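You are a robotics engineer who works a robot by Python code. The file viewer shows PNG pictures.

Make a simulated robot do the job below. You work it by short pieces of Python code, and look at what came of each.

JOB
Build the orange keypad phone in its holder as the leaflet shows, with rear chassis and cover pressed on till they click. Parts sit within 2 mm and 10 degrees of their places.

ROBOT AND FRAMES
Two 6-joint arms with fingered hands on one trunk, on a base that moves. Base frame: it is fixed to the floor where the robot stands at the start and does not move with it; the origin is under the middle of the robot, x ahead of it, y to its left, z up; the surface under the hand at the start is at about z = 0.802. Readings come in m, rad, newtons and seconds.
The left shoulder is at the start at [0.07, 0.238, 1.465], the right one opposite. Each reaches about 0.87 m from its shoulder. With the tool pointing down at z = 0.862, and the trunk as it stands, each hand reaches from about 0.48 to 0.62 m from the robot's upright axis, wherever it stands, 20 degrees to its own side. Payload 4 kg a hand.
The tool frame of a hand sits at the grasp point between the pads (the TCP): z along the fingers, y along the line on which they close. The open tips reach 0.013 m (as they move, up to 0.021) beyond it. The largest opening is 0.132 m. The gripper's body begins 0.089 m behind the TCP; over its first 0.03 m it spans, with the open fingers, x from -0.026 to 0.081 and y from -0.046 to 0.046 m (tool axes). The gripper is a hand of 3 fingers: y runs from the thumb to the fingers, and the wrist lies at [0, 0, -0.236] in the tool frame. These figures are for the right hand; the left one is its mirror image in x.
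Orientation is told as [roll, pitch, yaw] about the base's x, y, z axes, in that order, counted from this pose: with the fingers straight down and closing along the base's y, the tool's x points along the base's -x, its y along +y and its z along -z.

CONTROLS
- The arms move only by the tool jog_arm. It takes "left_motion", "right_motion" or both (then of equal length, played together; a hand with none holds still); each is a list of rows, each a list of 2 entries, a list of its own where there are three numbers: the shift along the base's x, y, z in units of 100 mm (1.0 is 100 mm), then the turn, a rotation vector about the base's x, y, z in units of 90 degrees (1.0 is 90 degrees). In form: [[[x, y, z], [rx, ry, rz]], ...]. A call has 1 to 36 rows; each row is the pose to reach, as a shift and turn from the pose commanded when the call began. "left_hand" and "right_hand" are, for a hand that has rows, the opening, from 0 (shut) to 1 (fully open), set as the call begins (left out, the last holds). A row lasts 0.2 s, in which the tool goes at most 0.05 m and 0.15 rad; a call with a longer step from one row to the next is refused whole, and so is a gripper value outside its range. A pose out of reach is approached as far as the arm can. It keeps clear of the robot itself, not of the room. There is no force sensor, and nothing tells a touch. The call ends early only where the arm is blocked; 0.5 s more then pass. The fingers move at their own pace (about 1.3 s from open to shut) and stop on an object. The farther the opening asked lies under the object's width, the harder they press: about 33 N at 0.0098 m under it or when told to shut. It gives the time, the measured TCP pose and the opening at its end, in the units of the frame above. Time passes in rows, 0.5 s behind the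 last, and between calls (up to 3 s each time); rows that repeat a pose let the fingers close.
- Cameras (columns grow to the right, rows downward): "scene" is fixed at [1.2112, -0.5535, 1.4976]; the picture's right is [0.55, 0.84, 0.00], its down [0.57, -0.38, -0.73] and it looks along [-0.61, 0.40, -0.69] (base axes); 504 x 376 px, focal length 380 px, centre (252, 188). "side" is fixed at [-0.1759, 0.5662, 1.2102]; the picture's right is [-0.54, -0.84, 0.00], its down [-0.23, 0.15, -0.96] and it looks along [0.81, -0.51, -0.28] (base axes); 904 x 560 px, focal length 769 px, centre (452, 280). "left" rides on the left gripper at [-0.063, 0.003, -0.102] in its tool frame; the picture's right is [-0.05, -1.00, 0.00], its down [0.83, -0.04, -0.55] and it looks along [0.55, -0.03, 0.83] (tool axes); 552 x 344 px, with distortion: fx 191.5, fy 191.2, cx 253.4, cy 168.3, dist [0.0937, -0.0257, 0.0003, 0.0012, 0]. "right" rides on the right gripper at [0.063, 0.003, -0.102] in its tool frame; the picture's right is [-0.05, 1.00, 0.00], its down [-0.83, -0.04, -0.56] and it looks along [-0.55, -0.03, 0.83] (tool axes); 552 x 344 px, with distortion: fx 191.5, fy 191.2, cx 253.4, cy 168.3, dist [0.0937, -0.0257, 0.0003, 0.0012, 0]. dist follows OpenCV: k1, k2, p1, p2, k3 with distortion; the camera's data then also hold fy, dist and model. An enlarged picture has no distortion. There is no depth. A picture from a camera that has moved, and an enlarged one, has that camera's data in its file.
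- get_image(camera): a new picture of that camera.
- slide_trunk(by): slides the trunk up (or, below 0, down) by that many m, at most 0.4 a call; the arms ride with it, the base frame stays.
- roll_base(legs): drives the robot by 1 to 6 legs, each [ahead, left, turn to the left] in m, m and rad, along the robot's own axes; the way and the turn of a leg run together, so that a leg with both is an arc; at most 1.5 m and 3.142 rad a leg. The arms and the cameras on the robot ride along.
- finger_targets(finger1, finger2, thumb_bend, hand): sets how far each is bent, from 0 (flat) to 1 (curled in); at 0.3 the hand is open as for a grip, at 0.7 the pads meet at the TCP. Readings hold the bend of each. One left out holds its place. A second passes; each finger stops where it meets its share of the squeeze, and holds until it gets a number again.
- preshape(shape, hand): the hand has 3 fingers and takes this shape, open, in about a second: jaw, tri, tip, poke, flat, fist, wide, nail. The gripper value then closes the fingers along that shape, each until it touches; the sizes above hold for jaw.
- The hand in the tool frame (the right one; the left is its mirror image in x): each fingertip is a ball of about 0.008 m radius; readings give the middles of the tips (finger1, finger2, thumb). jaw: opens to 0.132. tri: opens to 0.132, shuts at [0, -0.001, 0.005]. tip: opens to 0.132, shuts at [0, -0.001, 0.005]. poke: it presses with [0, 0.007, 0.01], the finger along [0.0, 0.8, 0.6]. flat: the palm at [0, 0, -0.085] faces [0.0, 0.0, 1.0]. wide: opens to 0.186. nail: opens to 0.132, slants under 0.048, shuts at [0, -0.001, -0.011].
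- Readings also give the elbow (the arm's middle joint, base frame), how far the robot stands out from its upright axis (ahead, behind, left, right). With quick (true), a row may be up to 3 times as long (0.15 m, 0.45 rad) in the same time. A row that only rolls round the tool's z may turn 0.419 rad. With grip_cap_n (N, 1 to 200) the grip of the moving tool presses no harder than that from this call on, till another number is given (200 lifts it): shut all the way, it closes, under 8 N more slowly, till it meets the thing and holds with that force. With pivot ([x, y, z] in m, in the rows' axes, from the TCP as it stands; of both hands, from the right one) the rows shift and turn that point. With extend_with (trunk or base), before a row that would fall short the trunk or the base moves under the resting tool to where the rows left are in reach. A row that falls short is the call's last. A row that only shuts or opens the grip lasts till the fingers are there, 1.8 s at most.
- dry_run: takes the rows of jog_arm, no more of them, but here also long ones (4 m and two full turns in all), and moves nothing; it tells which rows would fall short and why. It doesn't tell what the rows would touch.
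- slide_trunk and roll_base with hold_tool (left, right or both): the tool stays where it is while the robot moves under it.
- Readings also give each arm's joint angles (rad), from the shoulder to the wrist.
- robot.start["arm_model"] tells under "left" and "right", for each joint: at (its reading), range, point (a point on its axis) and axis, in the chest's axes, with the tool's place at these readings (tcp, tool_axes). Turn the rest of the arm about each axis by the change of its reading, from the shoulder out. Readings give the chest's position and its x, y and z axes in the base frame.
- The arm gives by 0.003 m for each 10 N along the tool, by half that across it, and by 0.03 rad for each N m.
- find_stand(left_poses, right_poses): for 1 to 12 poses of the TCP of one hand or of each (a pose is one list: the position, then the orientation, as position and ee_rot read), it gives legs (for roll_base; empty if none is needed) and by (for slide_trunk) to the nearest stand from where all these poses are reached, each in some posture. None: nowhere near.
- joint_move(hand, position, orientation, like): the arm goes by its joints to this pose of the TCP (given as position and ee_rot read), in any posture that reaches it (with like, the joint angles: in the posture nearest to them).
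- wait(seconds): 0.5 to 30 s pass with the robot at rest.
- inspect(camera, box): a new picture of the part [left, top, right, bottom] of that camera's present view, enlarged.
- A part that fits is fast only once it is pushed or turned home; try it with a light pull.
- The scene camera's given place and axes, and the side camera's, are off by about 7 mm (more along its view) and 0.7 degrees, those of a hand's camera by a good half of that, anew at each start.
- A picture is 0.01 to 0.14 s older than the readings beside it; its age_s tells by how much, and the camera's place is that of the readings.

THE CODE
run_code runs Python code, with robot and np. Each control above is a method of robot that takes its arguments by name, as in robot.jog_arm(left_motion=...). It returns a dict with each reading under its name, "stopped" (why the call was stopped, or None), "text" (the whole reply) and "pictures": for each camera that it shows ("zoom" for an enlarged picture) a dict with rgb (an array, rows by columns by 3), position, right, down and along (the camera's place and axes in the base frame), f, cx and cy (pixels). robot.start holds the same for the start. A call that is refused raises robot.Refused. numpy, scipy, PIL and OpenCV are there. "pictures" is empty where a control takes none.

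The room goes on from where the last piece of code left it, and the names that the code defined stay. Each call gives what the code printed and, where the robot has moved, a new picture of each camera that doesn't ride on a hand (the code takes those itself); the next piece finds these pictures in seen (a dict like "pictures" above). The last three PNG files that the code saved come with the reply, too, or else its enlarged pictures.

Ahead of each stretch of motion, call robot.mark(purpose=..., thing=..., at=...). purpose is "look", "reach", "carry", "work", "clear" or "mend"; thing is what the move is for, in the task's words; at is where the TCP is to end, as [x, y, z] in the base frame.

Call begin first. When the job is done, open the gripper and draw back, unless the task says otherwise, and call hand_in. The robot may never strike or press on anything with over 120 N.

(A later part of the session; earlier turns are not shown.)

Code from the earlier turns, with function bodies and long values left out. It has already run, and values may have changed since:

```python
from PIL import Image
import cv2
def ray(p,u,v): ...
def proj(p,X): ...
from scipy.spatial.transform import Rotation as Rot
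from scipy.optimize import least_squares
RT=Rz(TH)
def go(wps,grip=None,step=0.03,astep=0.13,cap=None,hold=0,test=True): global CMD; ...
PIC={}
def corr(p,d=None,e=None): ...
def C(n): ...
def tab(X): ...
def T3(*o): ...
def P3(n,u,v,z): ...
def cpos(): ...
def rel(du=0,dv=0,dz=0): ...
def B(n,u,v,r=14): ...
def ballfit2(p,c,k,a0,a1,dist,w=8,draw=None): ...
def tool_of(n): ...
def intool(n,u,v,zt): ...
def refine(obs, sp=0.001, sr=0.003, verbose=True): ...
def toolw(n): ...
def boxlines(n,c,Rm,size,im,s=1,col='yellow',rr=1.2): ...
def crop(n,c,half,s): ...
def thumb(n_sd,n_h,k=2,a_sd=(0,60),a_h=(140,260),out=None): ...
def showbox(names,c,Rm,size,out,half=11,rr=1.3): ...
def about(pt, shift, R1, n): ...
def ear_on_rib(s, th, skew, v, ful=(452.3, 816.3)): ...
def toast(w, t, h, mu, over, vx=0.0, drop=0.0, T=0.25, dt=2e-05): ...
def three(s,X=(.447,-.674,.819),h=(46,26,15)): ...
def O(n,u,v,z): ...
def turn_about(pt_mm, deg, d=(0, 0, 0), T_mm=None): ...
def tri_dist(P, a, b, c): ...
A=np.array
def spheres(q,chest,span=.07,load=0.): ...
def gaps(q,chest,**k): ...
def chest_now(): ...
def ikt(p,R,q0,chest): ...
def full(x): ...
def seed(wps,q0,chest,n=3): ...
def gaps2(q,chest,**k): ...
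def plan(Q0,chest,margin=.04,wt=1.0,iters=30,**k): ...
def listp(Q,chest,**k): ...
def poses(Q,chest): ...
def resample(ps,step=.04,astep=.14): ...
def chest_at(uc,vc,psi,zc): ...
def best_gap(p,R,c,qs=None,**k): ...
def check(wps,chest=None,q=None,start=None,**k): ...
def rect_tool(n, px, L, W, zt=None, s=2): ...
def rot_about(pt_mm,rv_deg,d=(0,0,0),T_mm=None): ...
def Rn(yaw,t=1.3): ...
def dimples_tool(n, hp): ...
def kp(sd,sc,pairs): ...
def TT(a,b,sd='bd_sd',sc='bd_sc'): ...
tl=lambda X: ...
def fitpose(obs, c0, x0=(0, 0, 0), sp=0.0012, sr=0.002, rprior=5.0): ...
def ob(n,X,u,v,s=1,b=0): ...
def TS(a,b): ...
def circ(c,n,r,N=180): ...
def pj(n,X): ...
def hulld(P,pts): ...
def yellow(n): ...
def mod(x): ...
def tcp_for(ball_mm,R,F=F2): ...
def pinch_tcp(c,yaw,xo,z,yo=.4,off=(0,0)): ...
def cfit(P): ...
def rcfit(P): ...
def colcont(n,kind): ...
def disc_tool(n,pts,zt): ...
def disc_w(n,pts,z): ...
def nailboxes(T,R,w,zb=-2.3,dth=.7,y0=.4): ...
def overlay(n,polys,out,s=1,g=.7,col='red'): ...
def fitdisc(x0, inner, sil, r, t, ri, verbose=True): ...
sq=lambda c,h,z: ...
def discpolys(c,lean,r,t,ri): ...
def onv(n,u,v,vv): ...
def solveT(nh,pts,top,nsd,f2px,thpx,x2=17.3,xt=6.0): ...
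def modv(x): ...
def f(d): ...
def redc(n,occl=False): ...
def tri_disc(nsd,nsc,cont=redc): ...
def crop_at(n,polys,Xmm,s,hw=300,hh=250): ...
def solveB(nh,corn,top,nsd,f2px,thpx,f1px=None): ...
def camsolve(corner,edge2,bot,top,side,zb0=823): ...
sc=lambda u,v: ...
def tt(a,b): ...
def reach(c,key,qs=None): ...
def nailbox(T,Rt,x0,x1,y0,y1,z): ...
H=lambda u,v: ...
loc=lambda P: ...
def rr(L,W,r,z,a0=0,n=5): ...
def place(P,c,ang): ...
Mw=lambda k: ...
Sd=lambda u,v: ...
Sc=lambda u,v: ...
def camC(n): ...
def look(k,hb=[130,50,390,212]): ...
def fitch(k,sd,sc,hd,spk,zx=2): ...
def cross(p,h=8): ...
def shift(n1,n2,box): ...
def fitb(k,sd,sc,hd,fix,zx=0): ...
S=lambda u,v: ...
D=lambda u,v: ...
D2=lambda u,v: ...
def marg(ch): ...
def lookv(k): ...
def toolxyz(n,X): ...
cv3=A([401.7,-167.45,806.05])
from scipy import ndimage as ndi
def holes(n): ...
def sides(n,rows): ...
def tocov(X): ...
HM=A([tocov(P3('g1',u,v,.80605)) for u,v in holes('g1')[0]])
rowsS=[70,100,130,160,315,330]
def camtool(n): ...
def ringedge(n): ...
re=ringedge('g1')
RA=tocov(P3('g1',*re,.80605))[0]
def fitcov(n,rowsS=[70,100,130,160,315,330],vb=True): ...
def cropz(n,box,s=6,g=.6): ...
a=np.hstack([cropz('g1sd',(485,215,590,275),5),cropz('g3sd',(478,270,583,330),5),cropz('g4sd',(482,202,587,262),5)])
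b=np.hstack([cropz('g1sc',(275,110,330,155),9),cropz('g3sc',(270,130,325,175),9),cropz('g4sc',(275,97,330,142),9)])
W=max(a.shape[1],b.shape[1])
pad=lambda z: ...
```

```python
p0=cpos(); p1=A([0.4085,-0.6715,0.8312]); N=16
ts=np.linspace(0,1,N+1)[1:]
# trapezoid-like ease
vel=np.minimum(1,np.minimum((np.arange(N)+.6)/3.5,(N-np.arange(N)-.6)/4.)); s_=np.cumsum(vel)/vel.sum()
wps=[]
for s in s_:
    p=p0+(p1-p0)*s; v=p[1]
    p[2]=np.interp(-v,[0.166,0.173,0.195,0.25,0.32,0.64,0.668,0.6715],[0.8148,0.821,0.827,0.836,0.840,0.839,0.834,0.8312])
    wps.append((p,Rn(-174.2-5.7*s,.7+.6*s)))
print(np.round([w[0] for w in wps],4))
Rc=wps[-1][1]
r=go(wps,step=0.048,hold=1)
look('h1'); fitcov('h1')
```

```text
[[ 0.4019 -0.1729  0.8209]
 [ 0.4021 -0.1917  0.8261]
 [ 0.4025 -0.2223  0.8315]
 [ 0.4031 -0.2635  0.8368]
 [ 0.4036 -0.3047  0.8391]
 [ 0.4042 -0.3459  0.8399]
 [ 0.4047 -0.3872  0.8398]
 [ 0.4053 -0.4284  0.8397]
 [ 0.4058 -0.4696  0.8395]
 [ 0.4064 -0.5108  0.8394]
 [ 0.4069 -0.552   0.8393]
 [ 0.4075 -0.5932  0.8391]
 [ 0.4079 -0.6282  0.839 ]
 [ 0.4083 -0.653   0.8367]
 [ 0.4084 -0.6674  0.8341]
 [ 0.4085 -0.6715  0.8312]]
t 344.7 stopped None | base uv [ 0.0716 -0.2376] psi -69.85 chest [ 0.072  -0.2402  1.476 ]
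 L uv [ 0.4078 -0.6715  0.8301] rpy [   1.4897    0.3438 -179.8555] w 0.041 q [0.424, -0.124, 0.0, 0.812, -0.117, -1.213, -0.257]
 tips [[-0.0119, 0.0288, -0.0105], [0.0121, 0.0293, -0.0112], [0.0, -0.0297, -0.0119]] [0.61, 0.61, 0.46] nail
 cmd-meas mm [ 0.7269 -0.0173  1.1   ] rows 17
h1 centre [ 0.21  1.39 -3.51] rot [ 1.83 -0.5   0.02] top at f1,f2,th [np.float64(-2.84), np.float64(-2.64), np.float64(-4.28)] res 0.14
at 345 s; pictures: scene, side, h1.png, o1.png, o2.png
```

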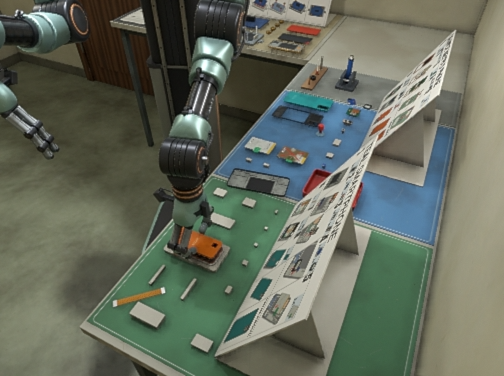

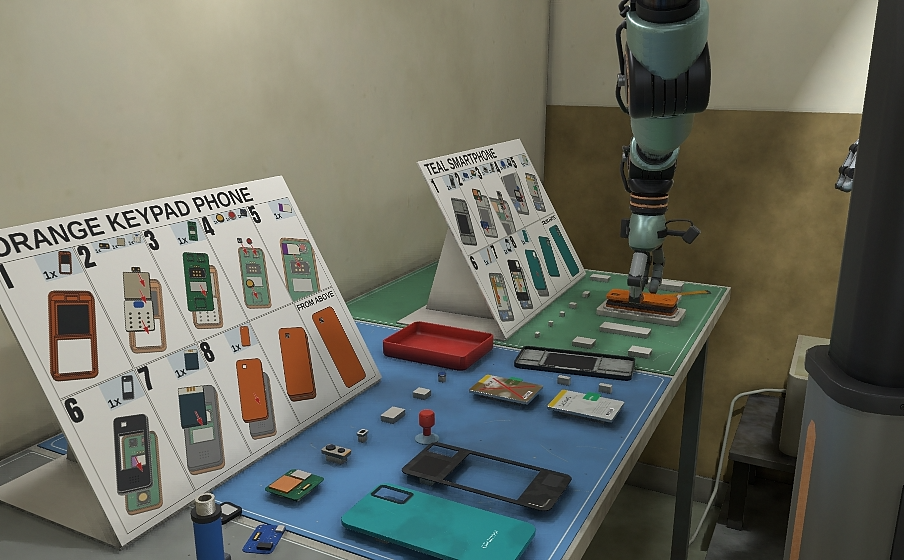

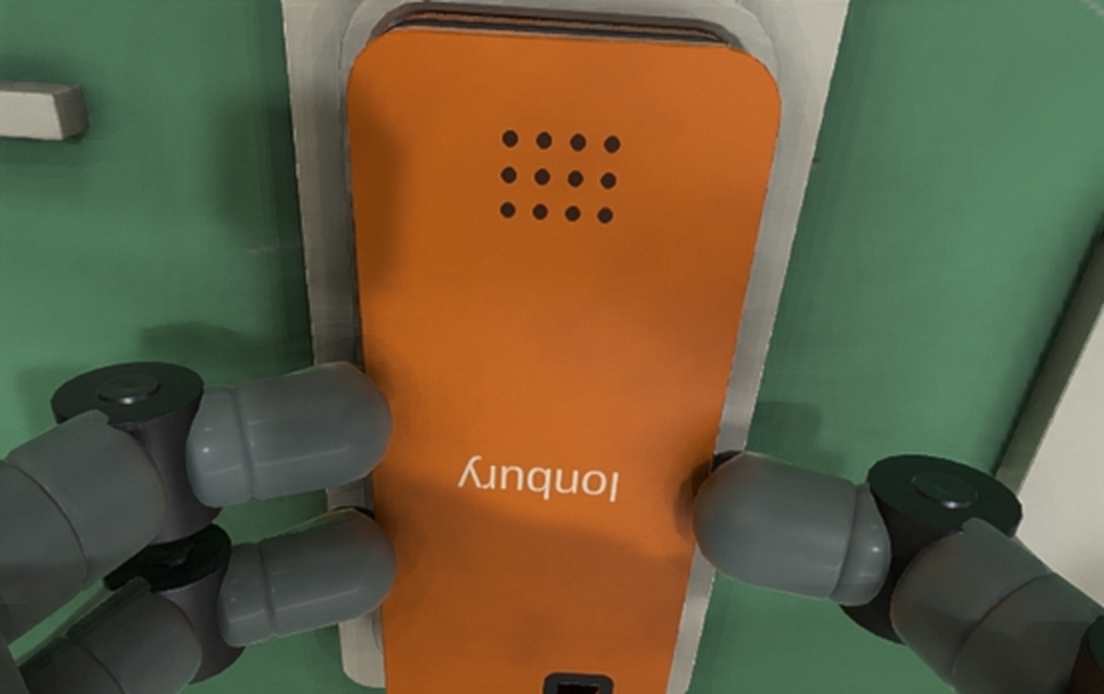

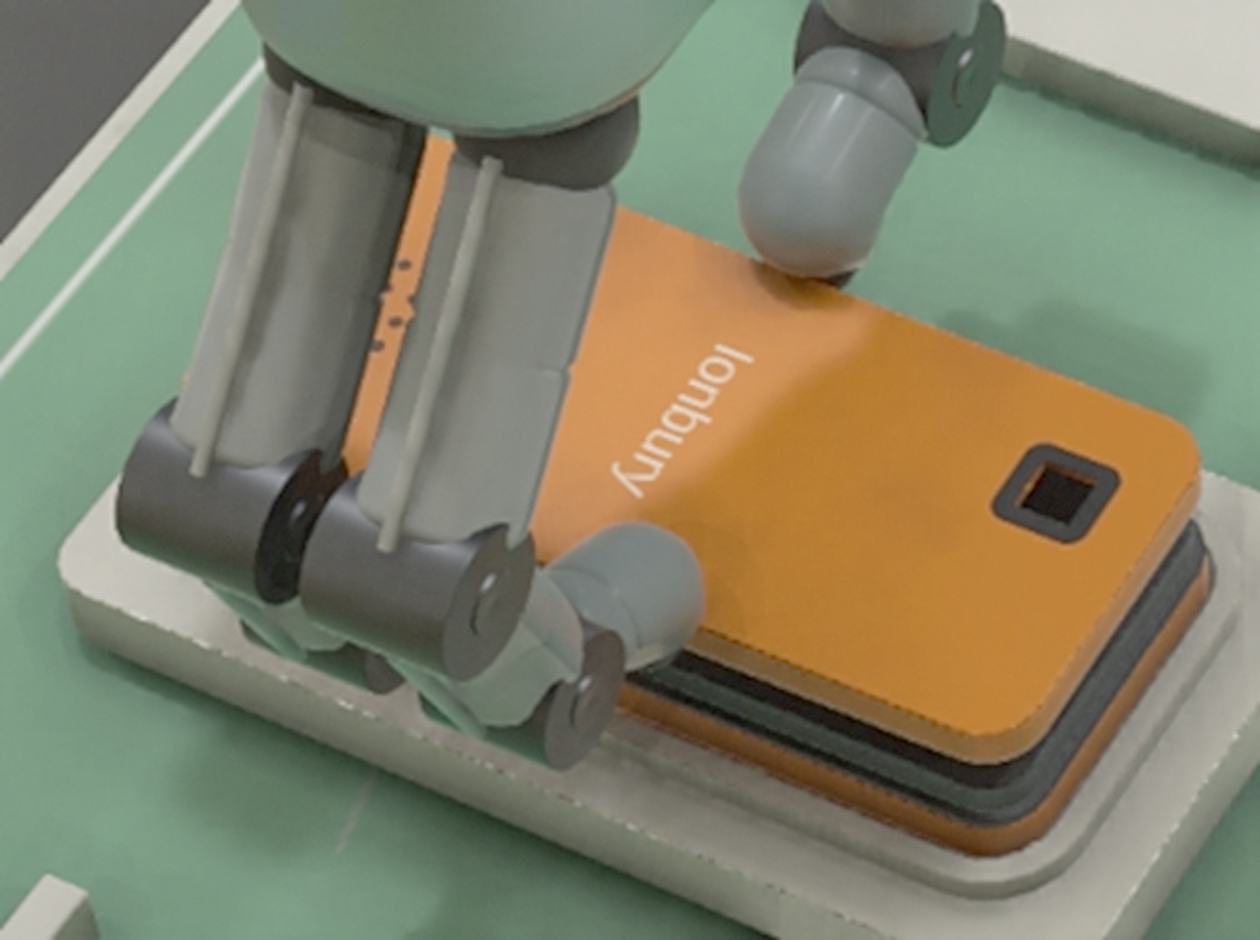

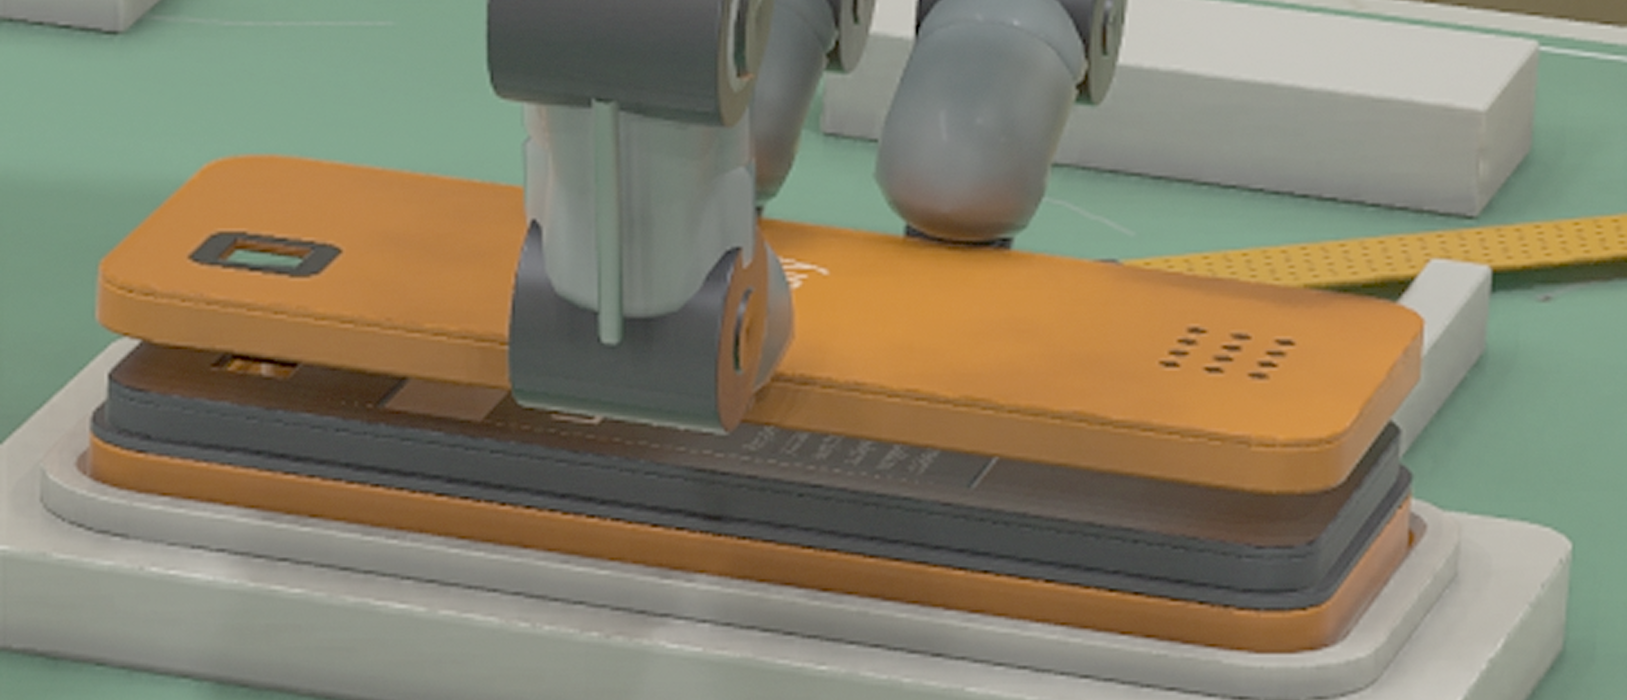

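```python
cc=A([408.95,-673.3,834.5])
ringc=tocov(P3('g1',589/2,667/2,.80605)); print(ringc)
def sd(u,v): return u/1.8,(v+200)/1.8
def sc(u,v): return u/2.5,v/2.5
H,_=holes('h1')
obs=[('h1',cc+HM[i],*H[i]) for i in [0,3,8,11]]
re=ringedge('h1'); 
obs+=[('h1sd',cc+HM[11],*sd(1169,363)),('h1sd',cc+HM[3],*sd(1259,375)),('h1sd',cc+HM[8],*sd(1197,330)),('h1sd',cc+HM[0],*sd(1286,342)),('h1sd',cc+[42.8,8.95,0],*sd(265,255)),('h1sc',cc+[42.8,8.95,0],*sc(1056,493)),('h1sc',cc+HM[11],*sc(412,299))][:6]
Fc=fitpose(obs,cc)
print(pj('h1sc',Fc(cc+HM))*2.5)
def ovl(k,F,extra=[]):
    top=F(cc+rr(112,47.6,6,0)); bot=F(cc+rr(112,47.6,6,-5.1))
    ph=[place(rr(109.6,44.6,5,824.3),[408.95,-673.3,0],.1),place(rr(112,47,6,820.0),[408.95,-673.3,0],.1)]
    overlay(k+'sc',[top,bot]+ph+extra,None,s=2.5,g=.55).save('o1.png'); overlay(k+'sd',[top,bot]+ph+extra,None,s=1.8,g=.55).crop((0,200,1627,900)).save('o2.png')
    overlay(k,[top]+ph+extra,'a.png',s=2.5,g=.6)
ovl('h1',Fc)
```

```text
[43.0825  9.1229  0.    ]
centre [ 408.83 -672.84  834.81] rot deg [0.27 0.03 0.31] res 0.5 0.2
[[321.0319 324.6707]
 [339.6828 301.1594]
 [358.1581 277.7496]
 [376.4593 254.4405]
 [349.6283 335.92  ]
 [368.2233 312.3417]
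 [386.5876 288.9234]
 [404.8331 265.5479]
 [378.4452 347.2727]
 [396.792  323.6153]
 [415.2787 300.0483]
 [433.4805 276.6991]]
at 345 s; pictures: o1.png, o2.png, a.png
```

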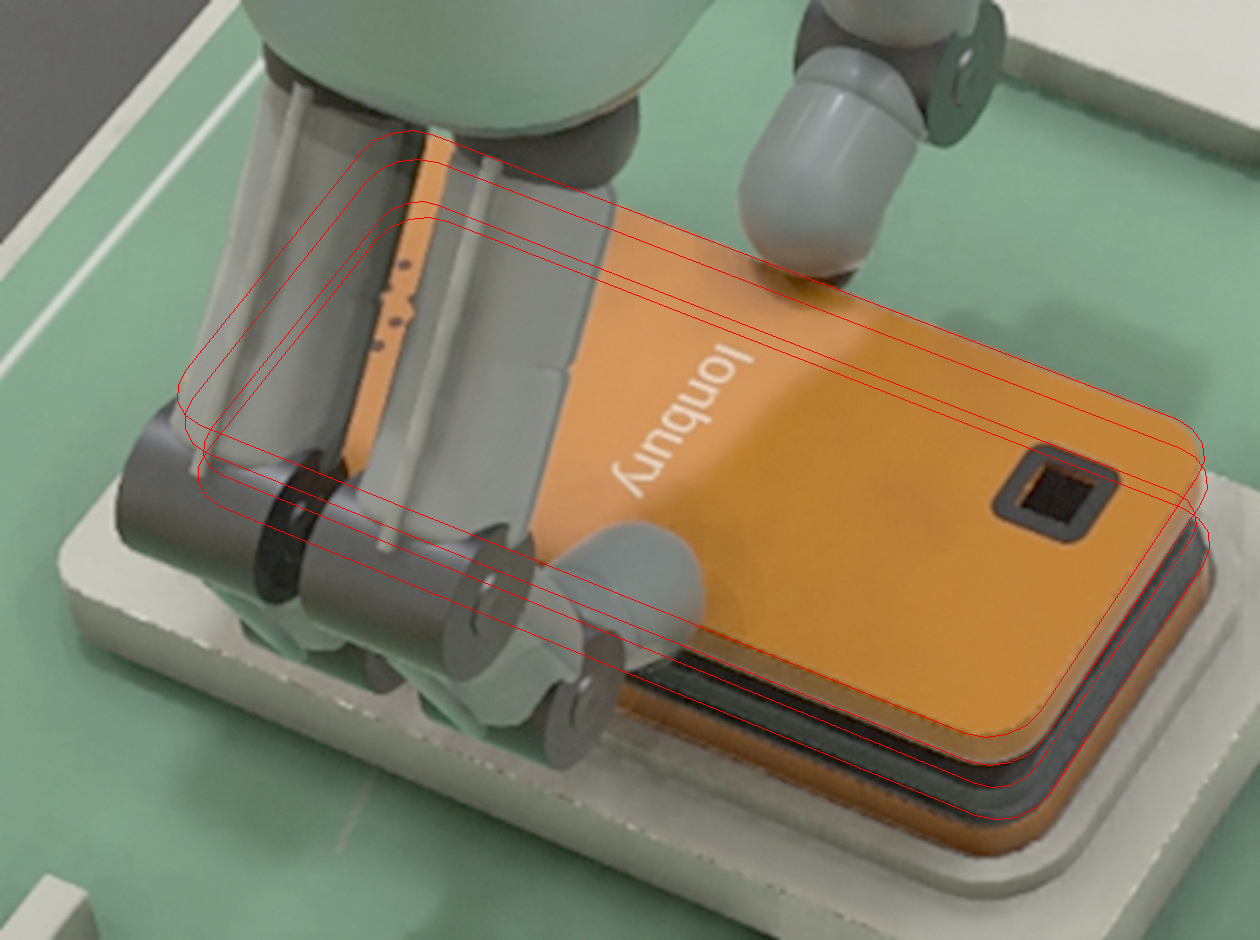

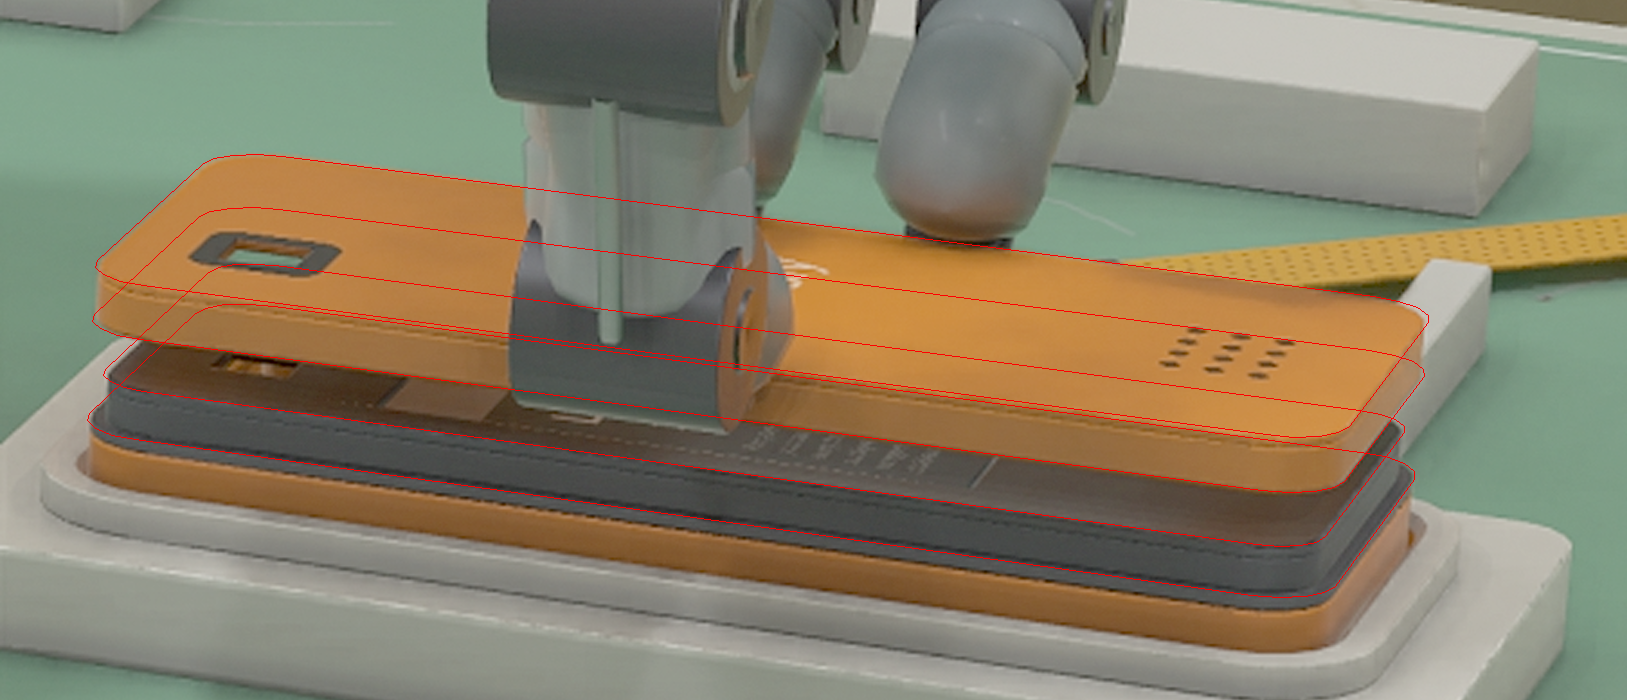

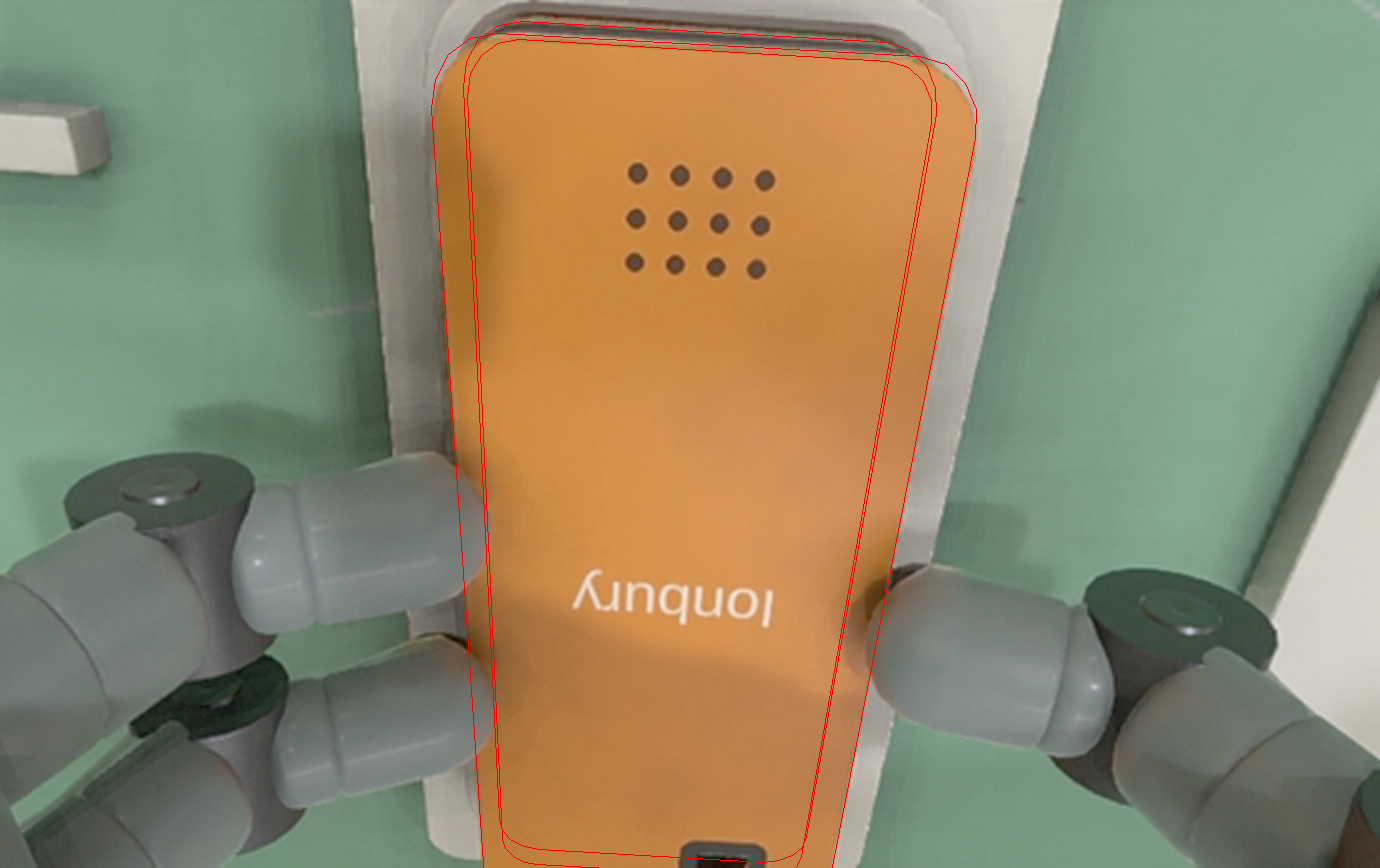

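```python
Rc=Rn(-180.1,1.55)
go([(rel(0.1,-0.45,-4.3),Rc)],step=0.003,hold=1)
look('h2'); fitcov('h2')
def snaphole(n,P,r=5):
    # dark blob centroid near predicted pixel
    im=PIC[n]['rgb'][...,0].astype(float); q=pj(n,[P])[0]
    for _ in range(3):
        yy,xx=np.mgrid[:im.shape[0],:im.shape[1]]; d=np.hypot(xx-q[0],(yy-q[1])*(1.6 if 'sd' in n else 1)); m=d<r
        w=np.clip(np.percentile(im[m],75)-im,0,None)*m; q=A([(w*xx).sum(),(w*yy).sum()])/w.sum()
    return q
def ringfit(n,P,r=45):
    im=PIC[n]['rgb'].astype(float); q=pj(n,[P])[0]; yy,xx=np.mgrid[:im.shape[0],:im.shape[1]]
    m=((im[...,0]-im[...,2])<0.5*np.median((im[...,0]-im[...,2])[(np.hypot(xx-q[0],yy-q[1])<r)]))&(np.hypot(xx-q[0],yy-q[1])<r+10)
    lab,k=ndi.label(m); best=None
    for i in range(1,k+1):
        f=ndi.binary_fill_holes(lab==i)
        if f.sum()>300:
            c=A([xx[f].mean(),yy[f].mean()])
            if best is None or np.linalg.norm(c-q)<np.linalg.norm(best-q): best=c
    return best
RC=A([43.0,9.05,0])
def fitw(k,guess,hand=True):
    G=lambda X:X-cc+A(guess)
    obs=[]
    if hand:
        H,_=holes(k)
        if len(H)==12: obs=[(k,cc+HM[i],*H[i]) for i in [0,3,8,11]]
    obs+=[(k+'sd',cc+RC,*ringfit(k+'sd',G(cc+RC))),(k+'sc',cc+RC,*ringfit(k+'sc',G(cc+RC)))]
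    return obs
print([ (o[0],np.round(o[2:],1)) for o in fitw('h1',(408.83,-672.84,834.81))], sd(265,255), sc(1056,493))
print([ (o[0],np.round(o[2:],1)) for o in fitw('h2',(408.95,-673.3,830.5))])
```

```text
t 345.6 stopped None | base uv [ 0.0716 -0.2376] psi -69.85 chest [ 0.0721 -0.2403  1.476 ]
 L uv [ 0.4071 -0.6722  0.8256] rpy [   1.6043   -0.2292 -180.2566] w 0.041 q [0.431, -0.119, 0.0, 0.787, -0.103, -1.196, -0.269]
 tips [[-0.0119, 0.0288, -0.0105], [0.0121, 0.0293, -0.0112], [0.0, -0.0297, -0.0119]] [0.61, 0.61, 0.46] nail
 cmd-meas mm [1.5081 0.2917 1.3   ] rows 3
h2 centre [ 0.21  1.4  -3.53] rot [ 1.64 -0.46  0.01] top at f1,f2,th [np.float64(-2.93), np.float64(-2.74), np.float64(-4.21)] res 0.12
[('h1', array([254.6,  68.8])), ('h1', array([305.5,  71.8])), ('h1', array([253.4, 104.5])), ('h1', array([302.1, 107.3])), ('h1sd', array([147. , 251.8])), ('h1sc', array([421.9, 197. ]))] (147.22222222222223, 252.77777777777777) (422.4, 197.2)
[('h2', array([254.6,  68.9])), ('h2', array([305.4,  71.7])), ('h2', array([253.4, 104.5])), ('h2', array([302.1, 107.2])), ('h2sd', array([147.6, 279.3])), ('h2sc', array([421.9, 207. ]))]
at 346 s; pictures: scene, side, h2.png, o1.png, o2.png
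```

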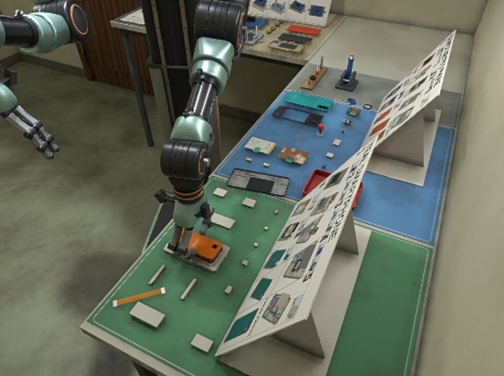

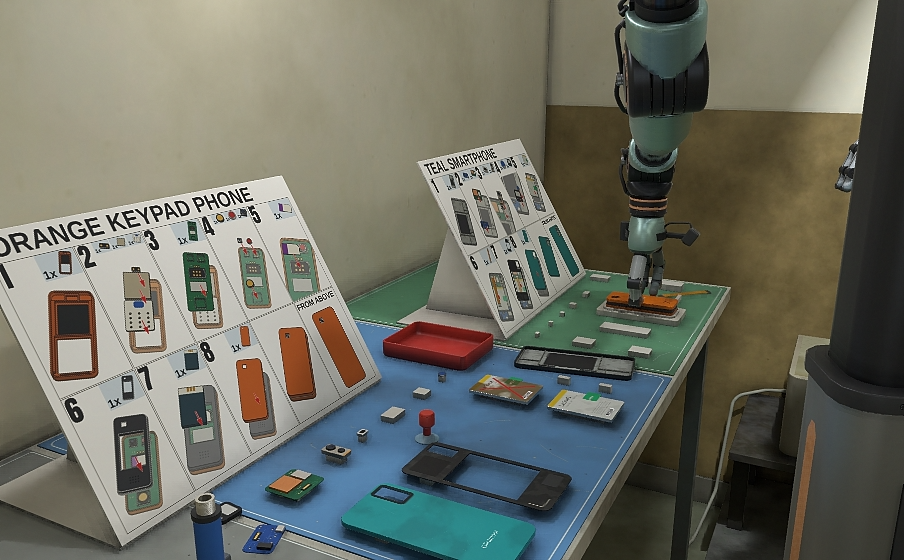

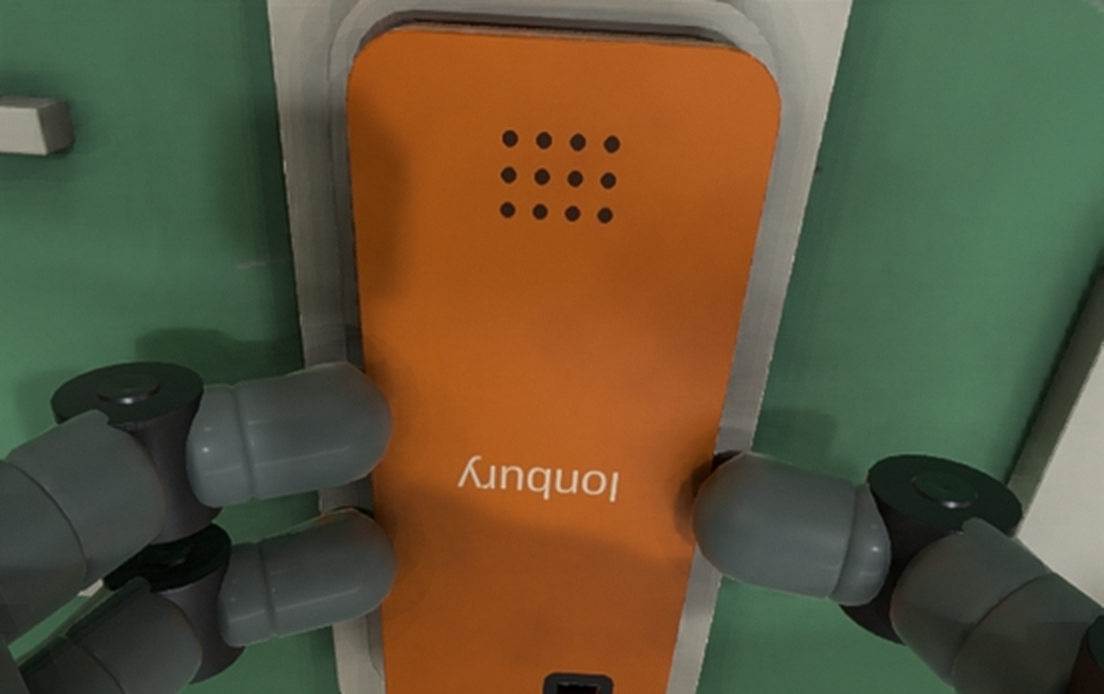

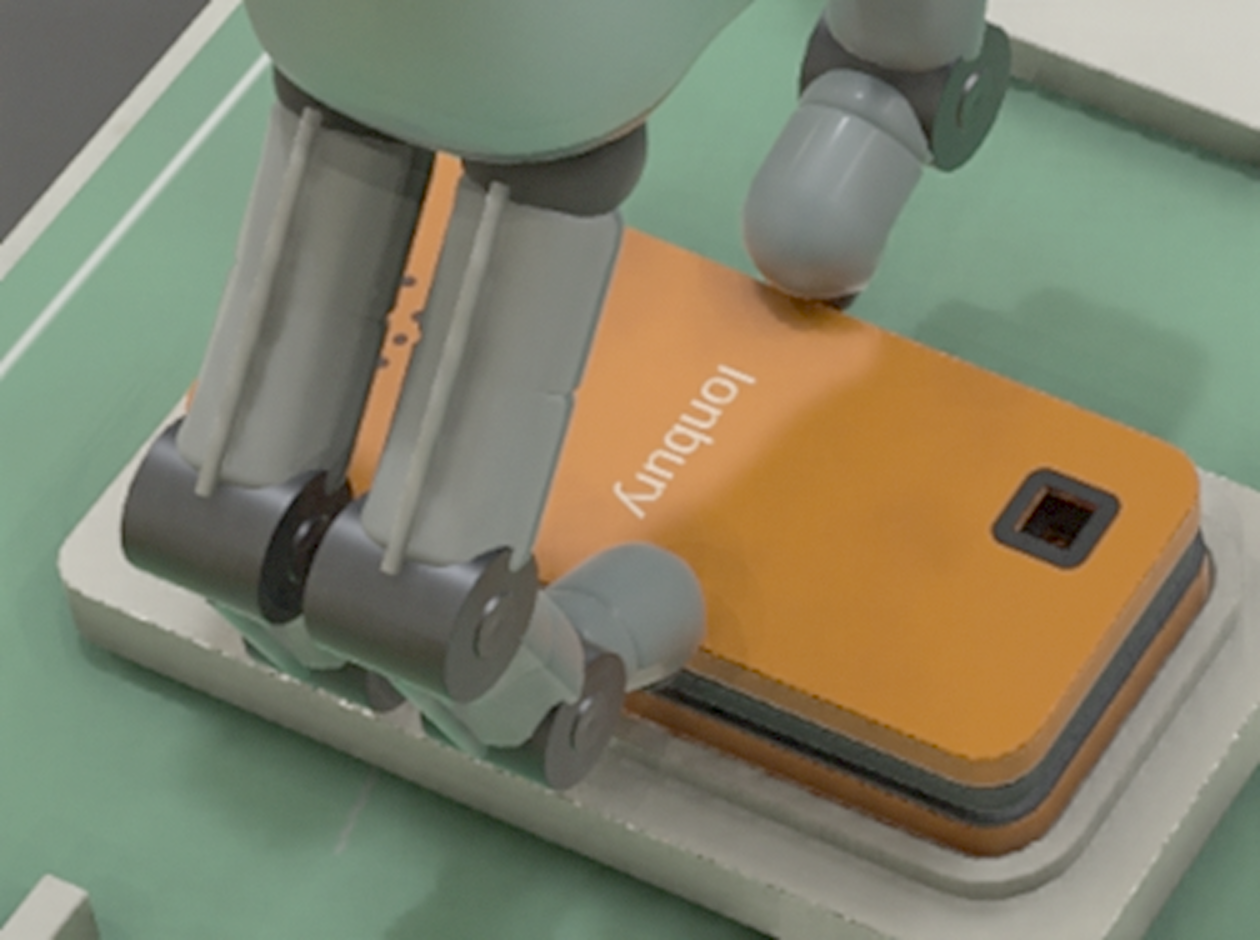

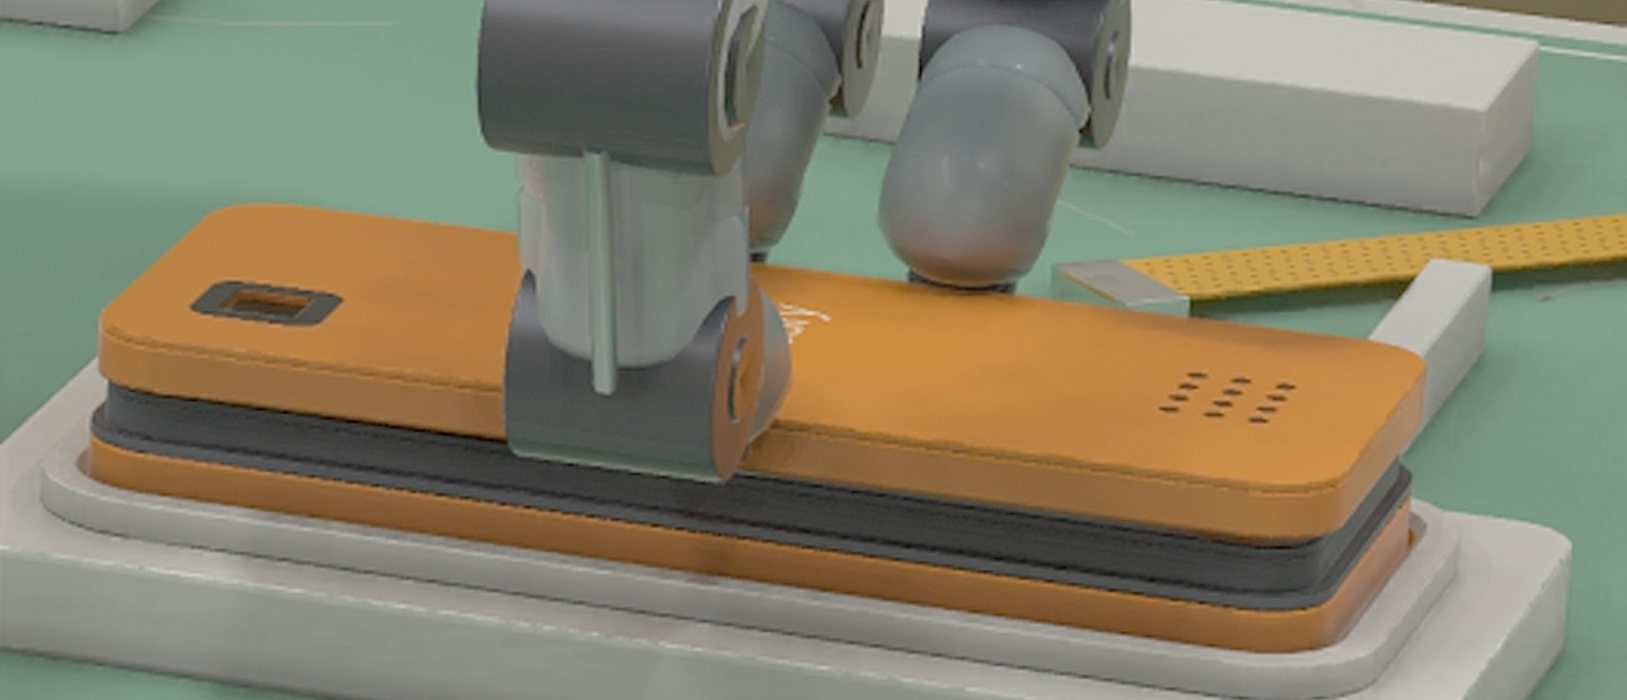

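```python
obs=fitw('h2',(408.95,-673.3,830.5))
obs+=[('h2sd',cc+HM[11],*sd(1168,409)),('h2sd',cc+HM[3],*sd(1259,420)),('h2sd',cc+HM[8],*sd(1197,375)),('h2sd',cc+HM[0],*sd(1287,386)),('h2sc',cc+HM[7],*sc(408,282)),('h2sc',cc+HM[9],*sc(400,339))]
Fc=fitpose(obs,cc,(0,0,-4))
ovl('h2',Fc)
```

```text
centre [ 408.33 -672.59  830.61] rot deg [-0.1   0.4  -0.32] res 1.1 0.35
at 346 s; pictures: o1.png, o2.png, a.png
```

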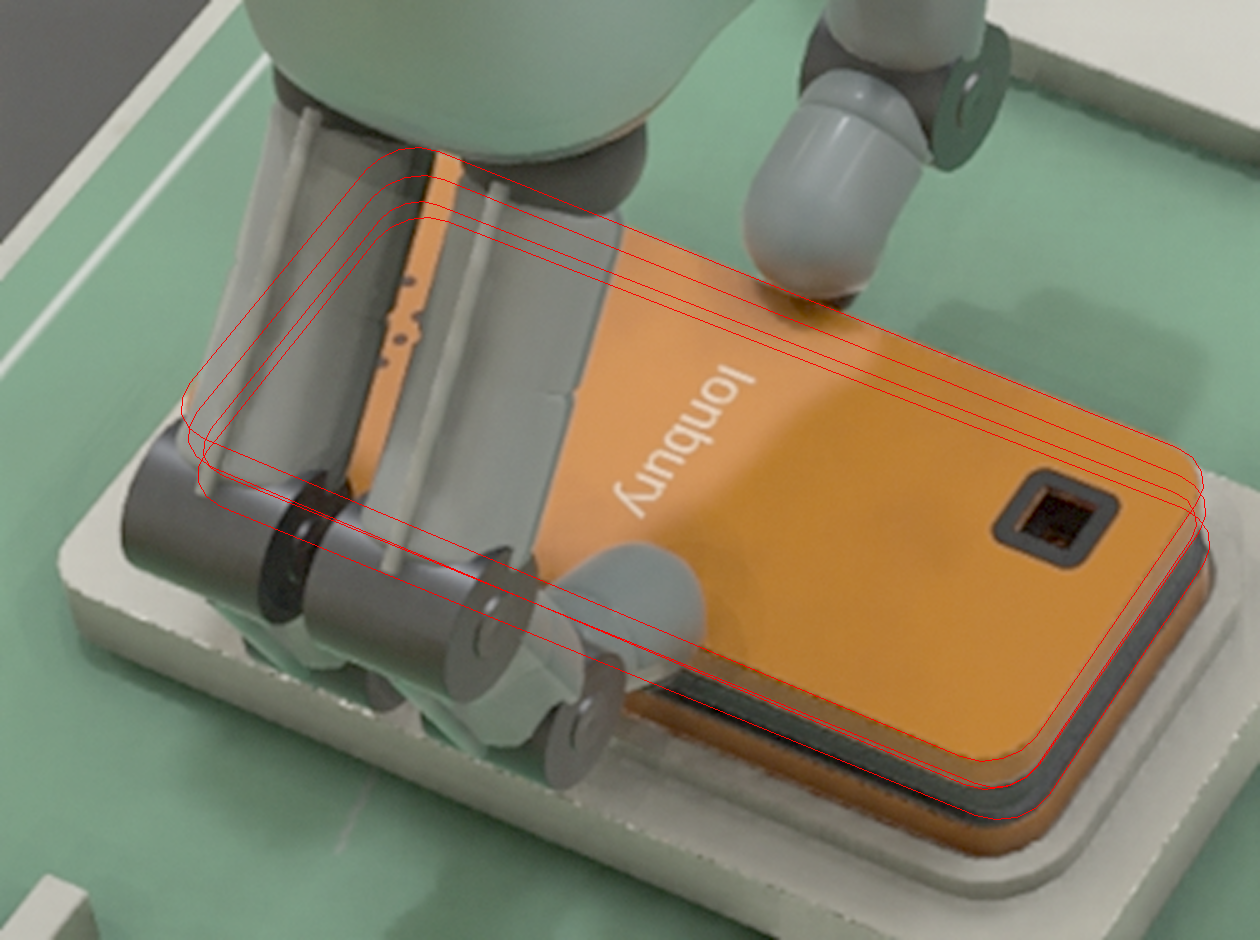

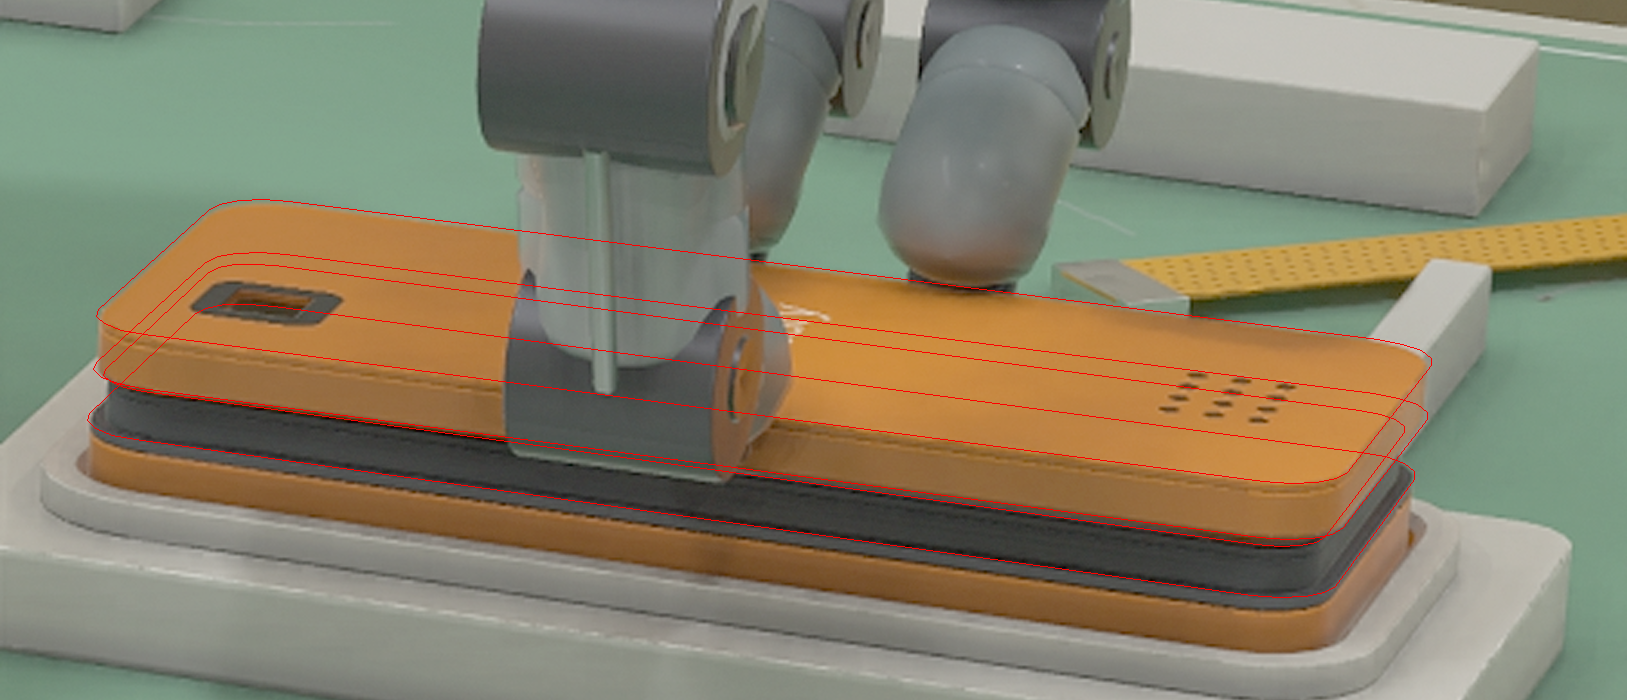

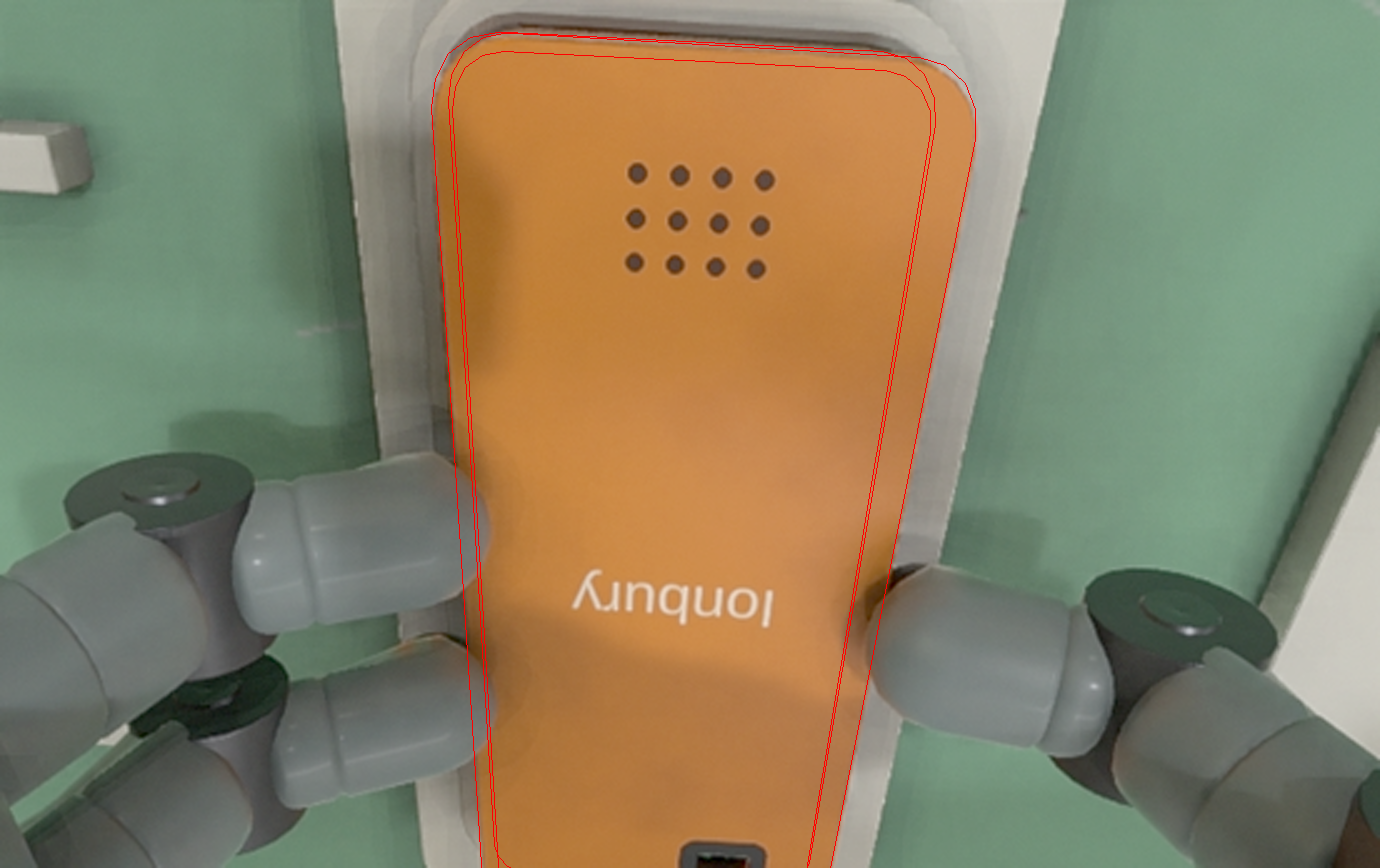

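```python
def turn(Rm,rv): return RT@Rot.from_rotvec(np.radians(rv)).as_matrix()@RT.T@Rm
Rc=turn(Rc,[0.1,-0.3,0.4])
go([(rel(0.6,-0.75,-0.5),Rc)],step=0.003,hold=1)
look('h3')
def autofit(k,guess,ang=0):
    G=lambda X:place(A(X)-cc,guess,ang)
    obs=fitw(k,guess)
    F=None
    # side holes: template shift from the h2 picture
    a=PIC['h2sd']['rgb'][...,0].astype('float32'); b=PIC[k+'sd']['rgb'][...,0].astype('float32')
    x0,y0,x1,y1=636,314,728,352
    res=cv2.matchTemplate(b[y0-15:y1+60,x0-25:x1+25],a[y0:y1,x0:x1],cv2.TM_CCOEFF_NORMED); j,i=np.unravel_index(res.argmax(),res.shape)
    pk=lambda m,z,p:(m-p)/(2*(m-2*z+p))
    dx=i-25+pk(*res[j,i-1:i+2]); dy=j-15+pk(*res[j-1:j+2,i]); print('side shift',dx.round(2),dy.round(2),res.max().round(2))
    for h,(u,v) in zip([11,3,8,0],[(1168,409),(1259,420),(1197,375),(1287,386)]):
        u,v=sd(u,v); obs.append((k+'sd',cc+HM[h],u+dx,v+dy))
    return obs
obs=autofit('h3',(408.95,-673.3,830.2)); Fc=fitpose(obs,cc,(0,0,-4))
```

```text
t 346.1 stopped None | base uv [ 0.0716 -0.2376] psi -69.85 chest [ 0.0719 -0.2404  1.476 ]
 L uv [ 0.408  -0.6728  0.8262] rpy [   1.2032    0.1146 -179.7409] w 0.041 q [0.442, -0.12, 0.0, 0.768, -0.115, -1.19, -0.253]
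 tips [[-0.0119, 0.0288, -0.0105], [0.0121, 0.0293, -0.0112], [0.0, -0.0297, -0.0119]] [0.61, 0.61, 0.46] nail
 cmd-meas mm [1.2473 0.0507 0.2   ] rows 2
side shift -1.92 -2.55 0.92
centre [ 408.91 -673.78  830.88] rot deg [-0.13  0.01 -0.2 ] res 1.1 0.4
at 346 s; pictures: scene, side, h3.png, o1.png, o2.png
```

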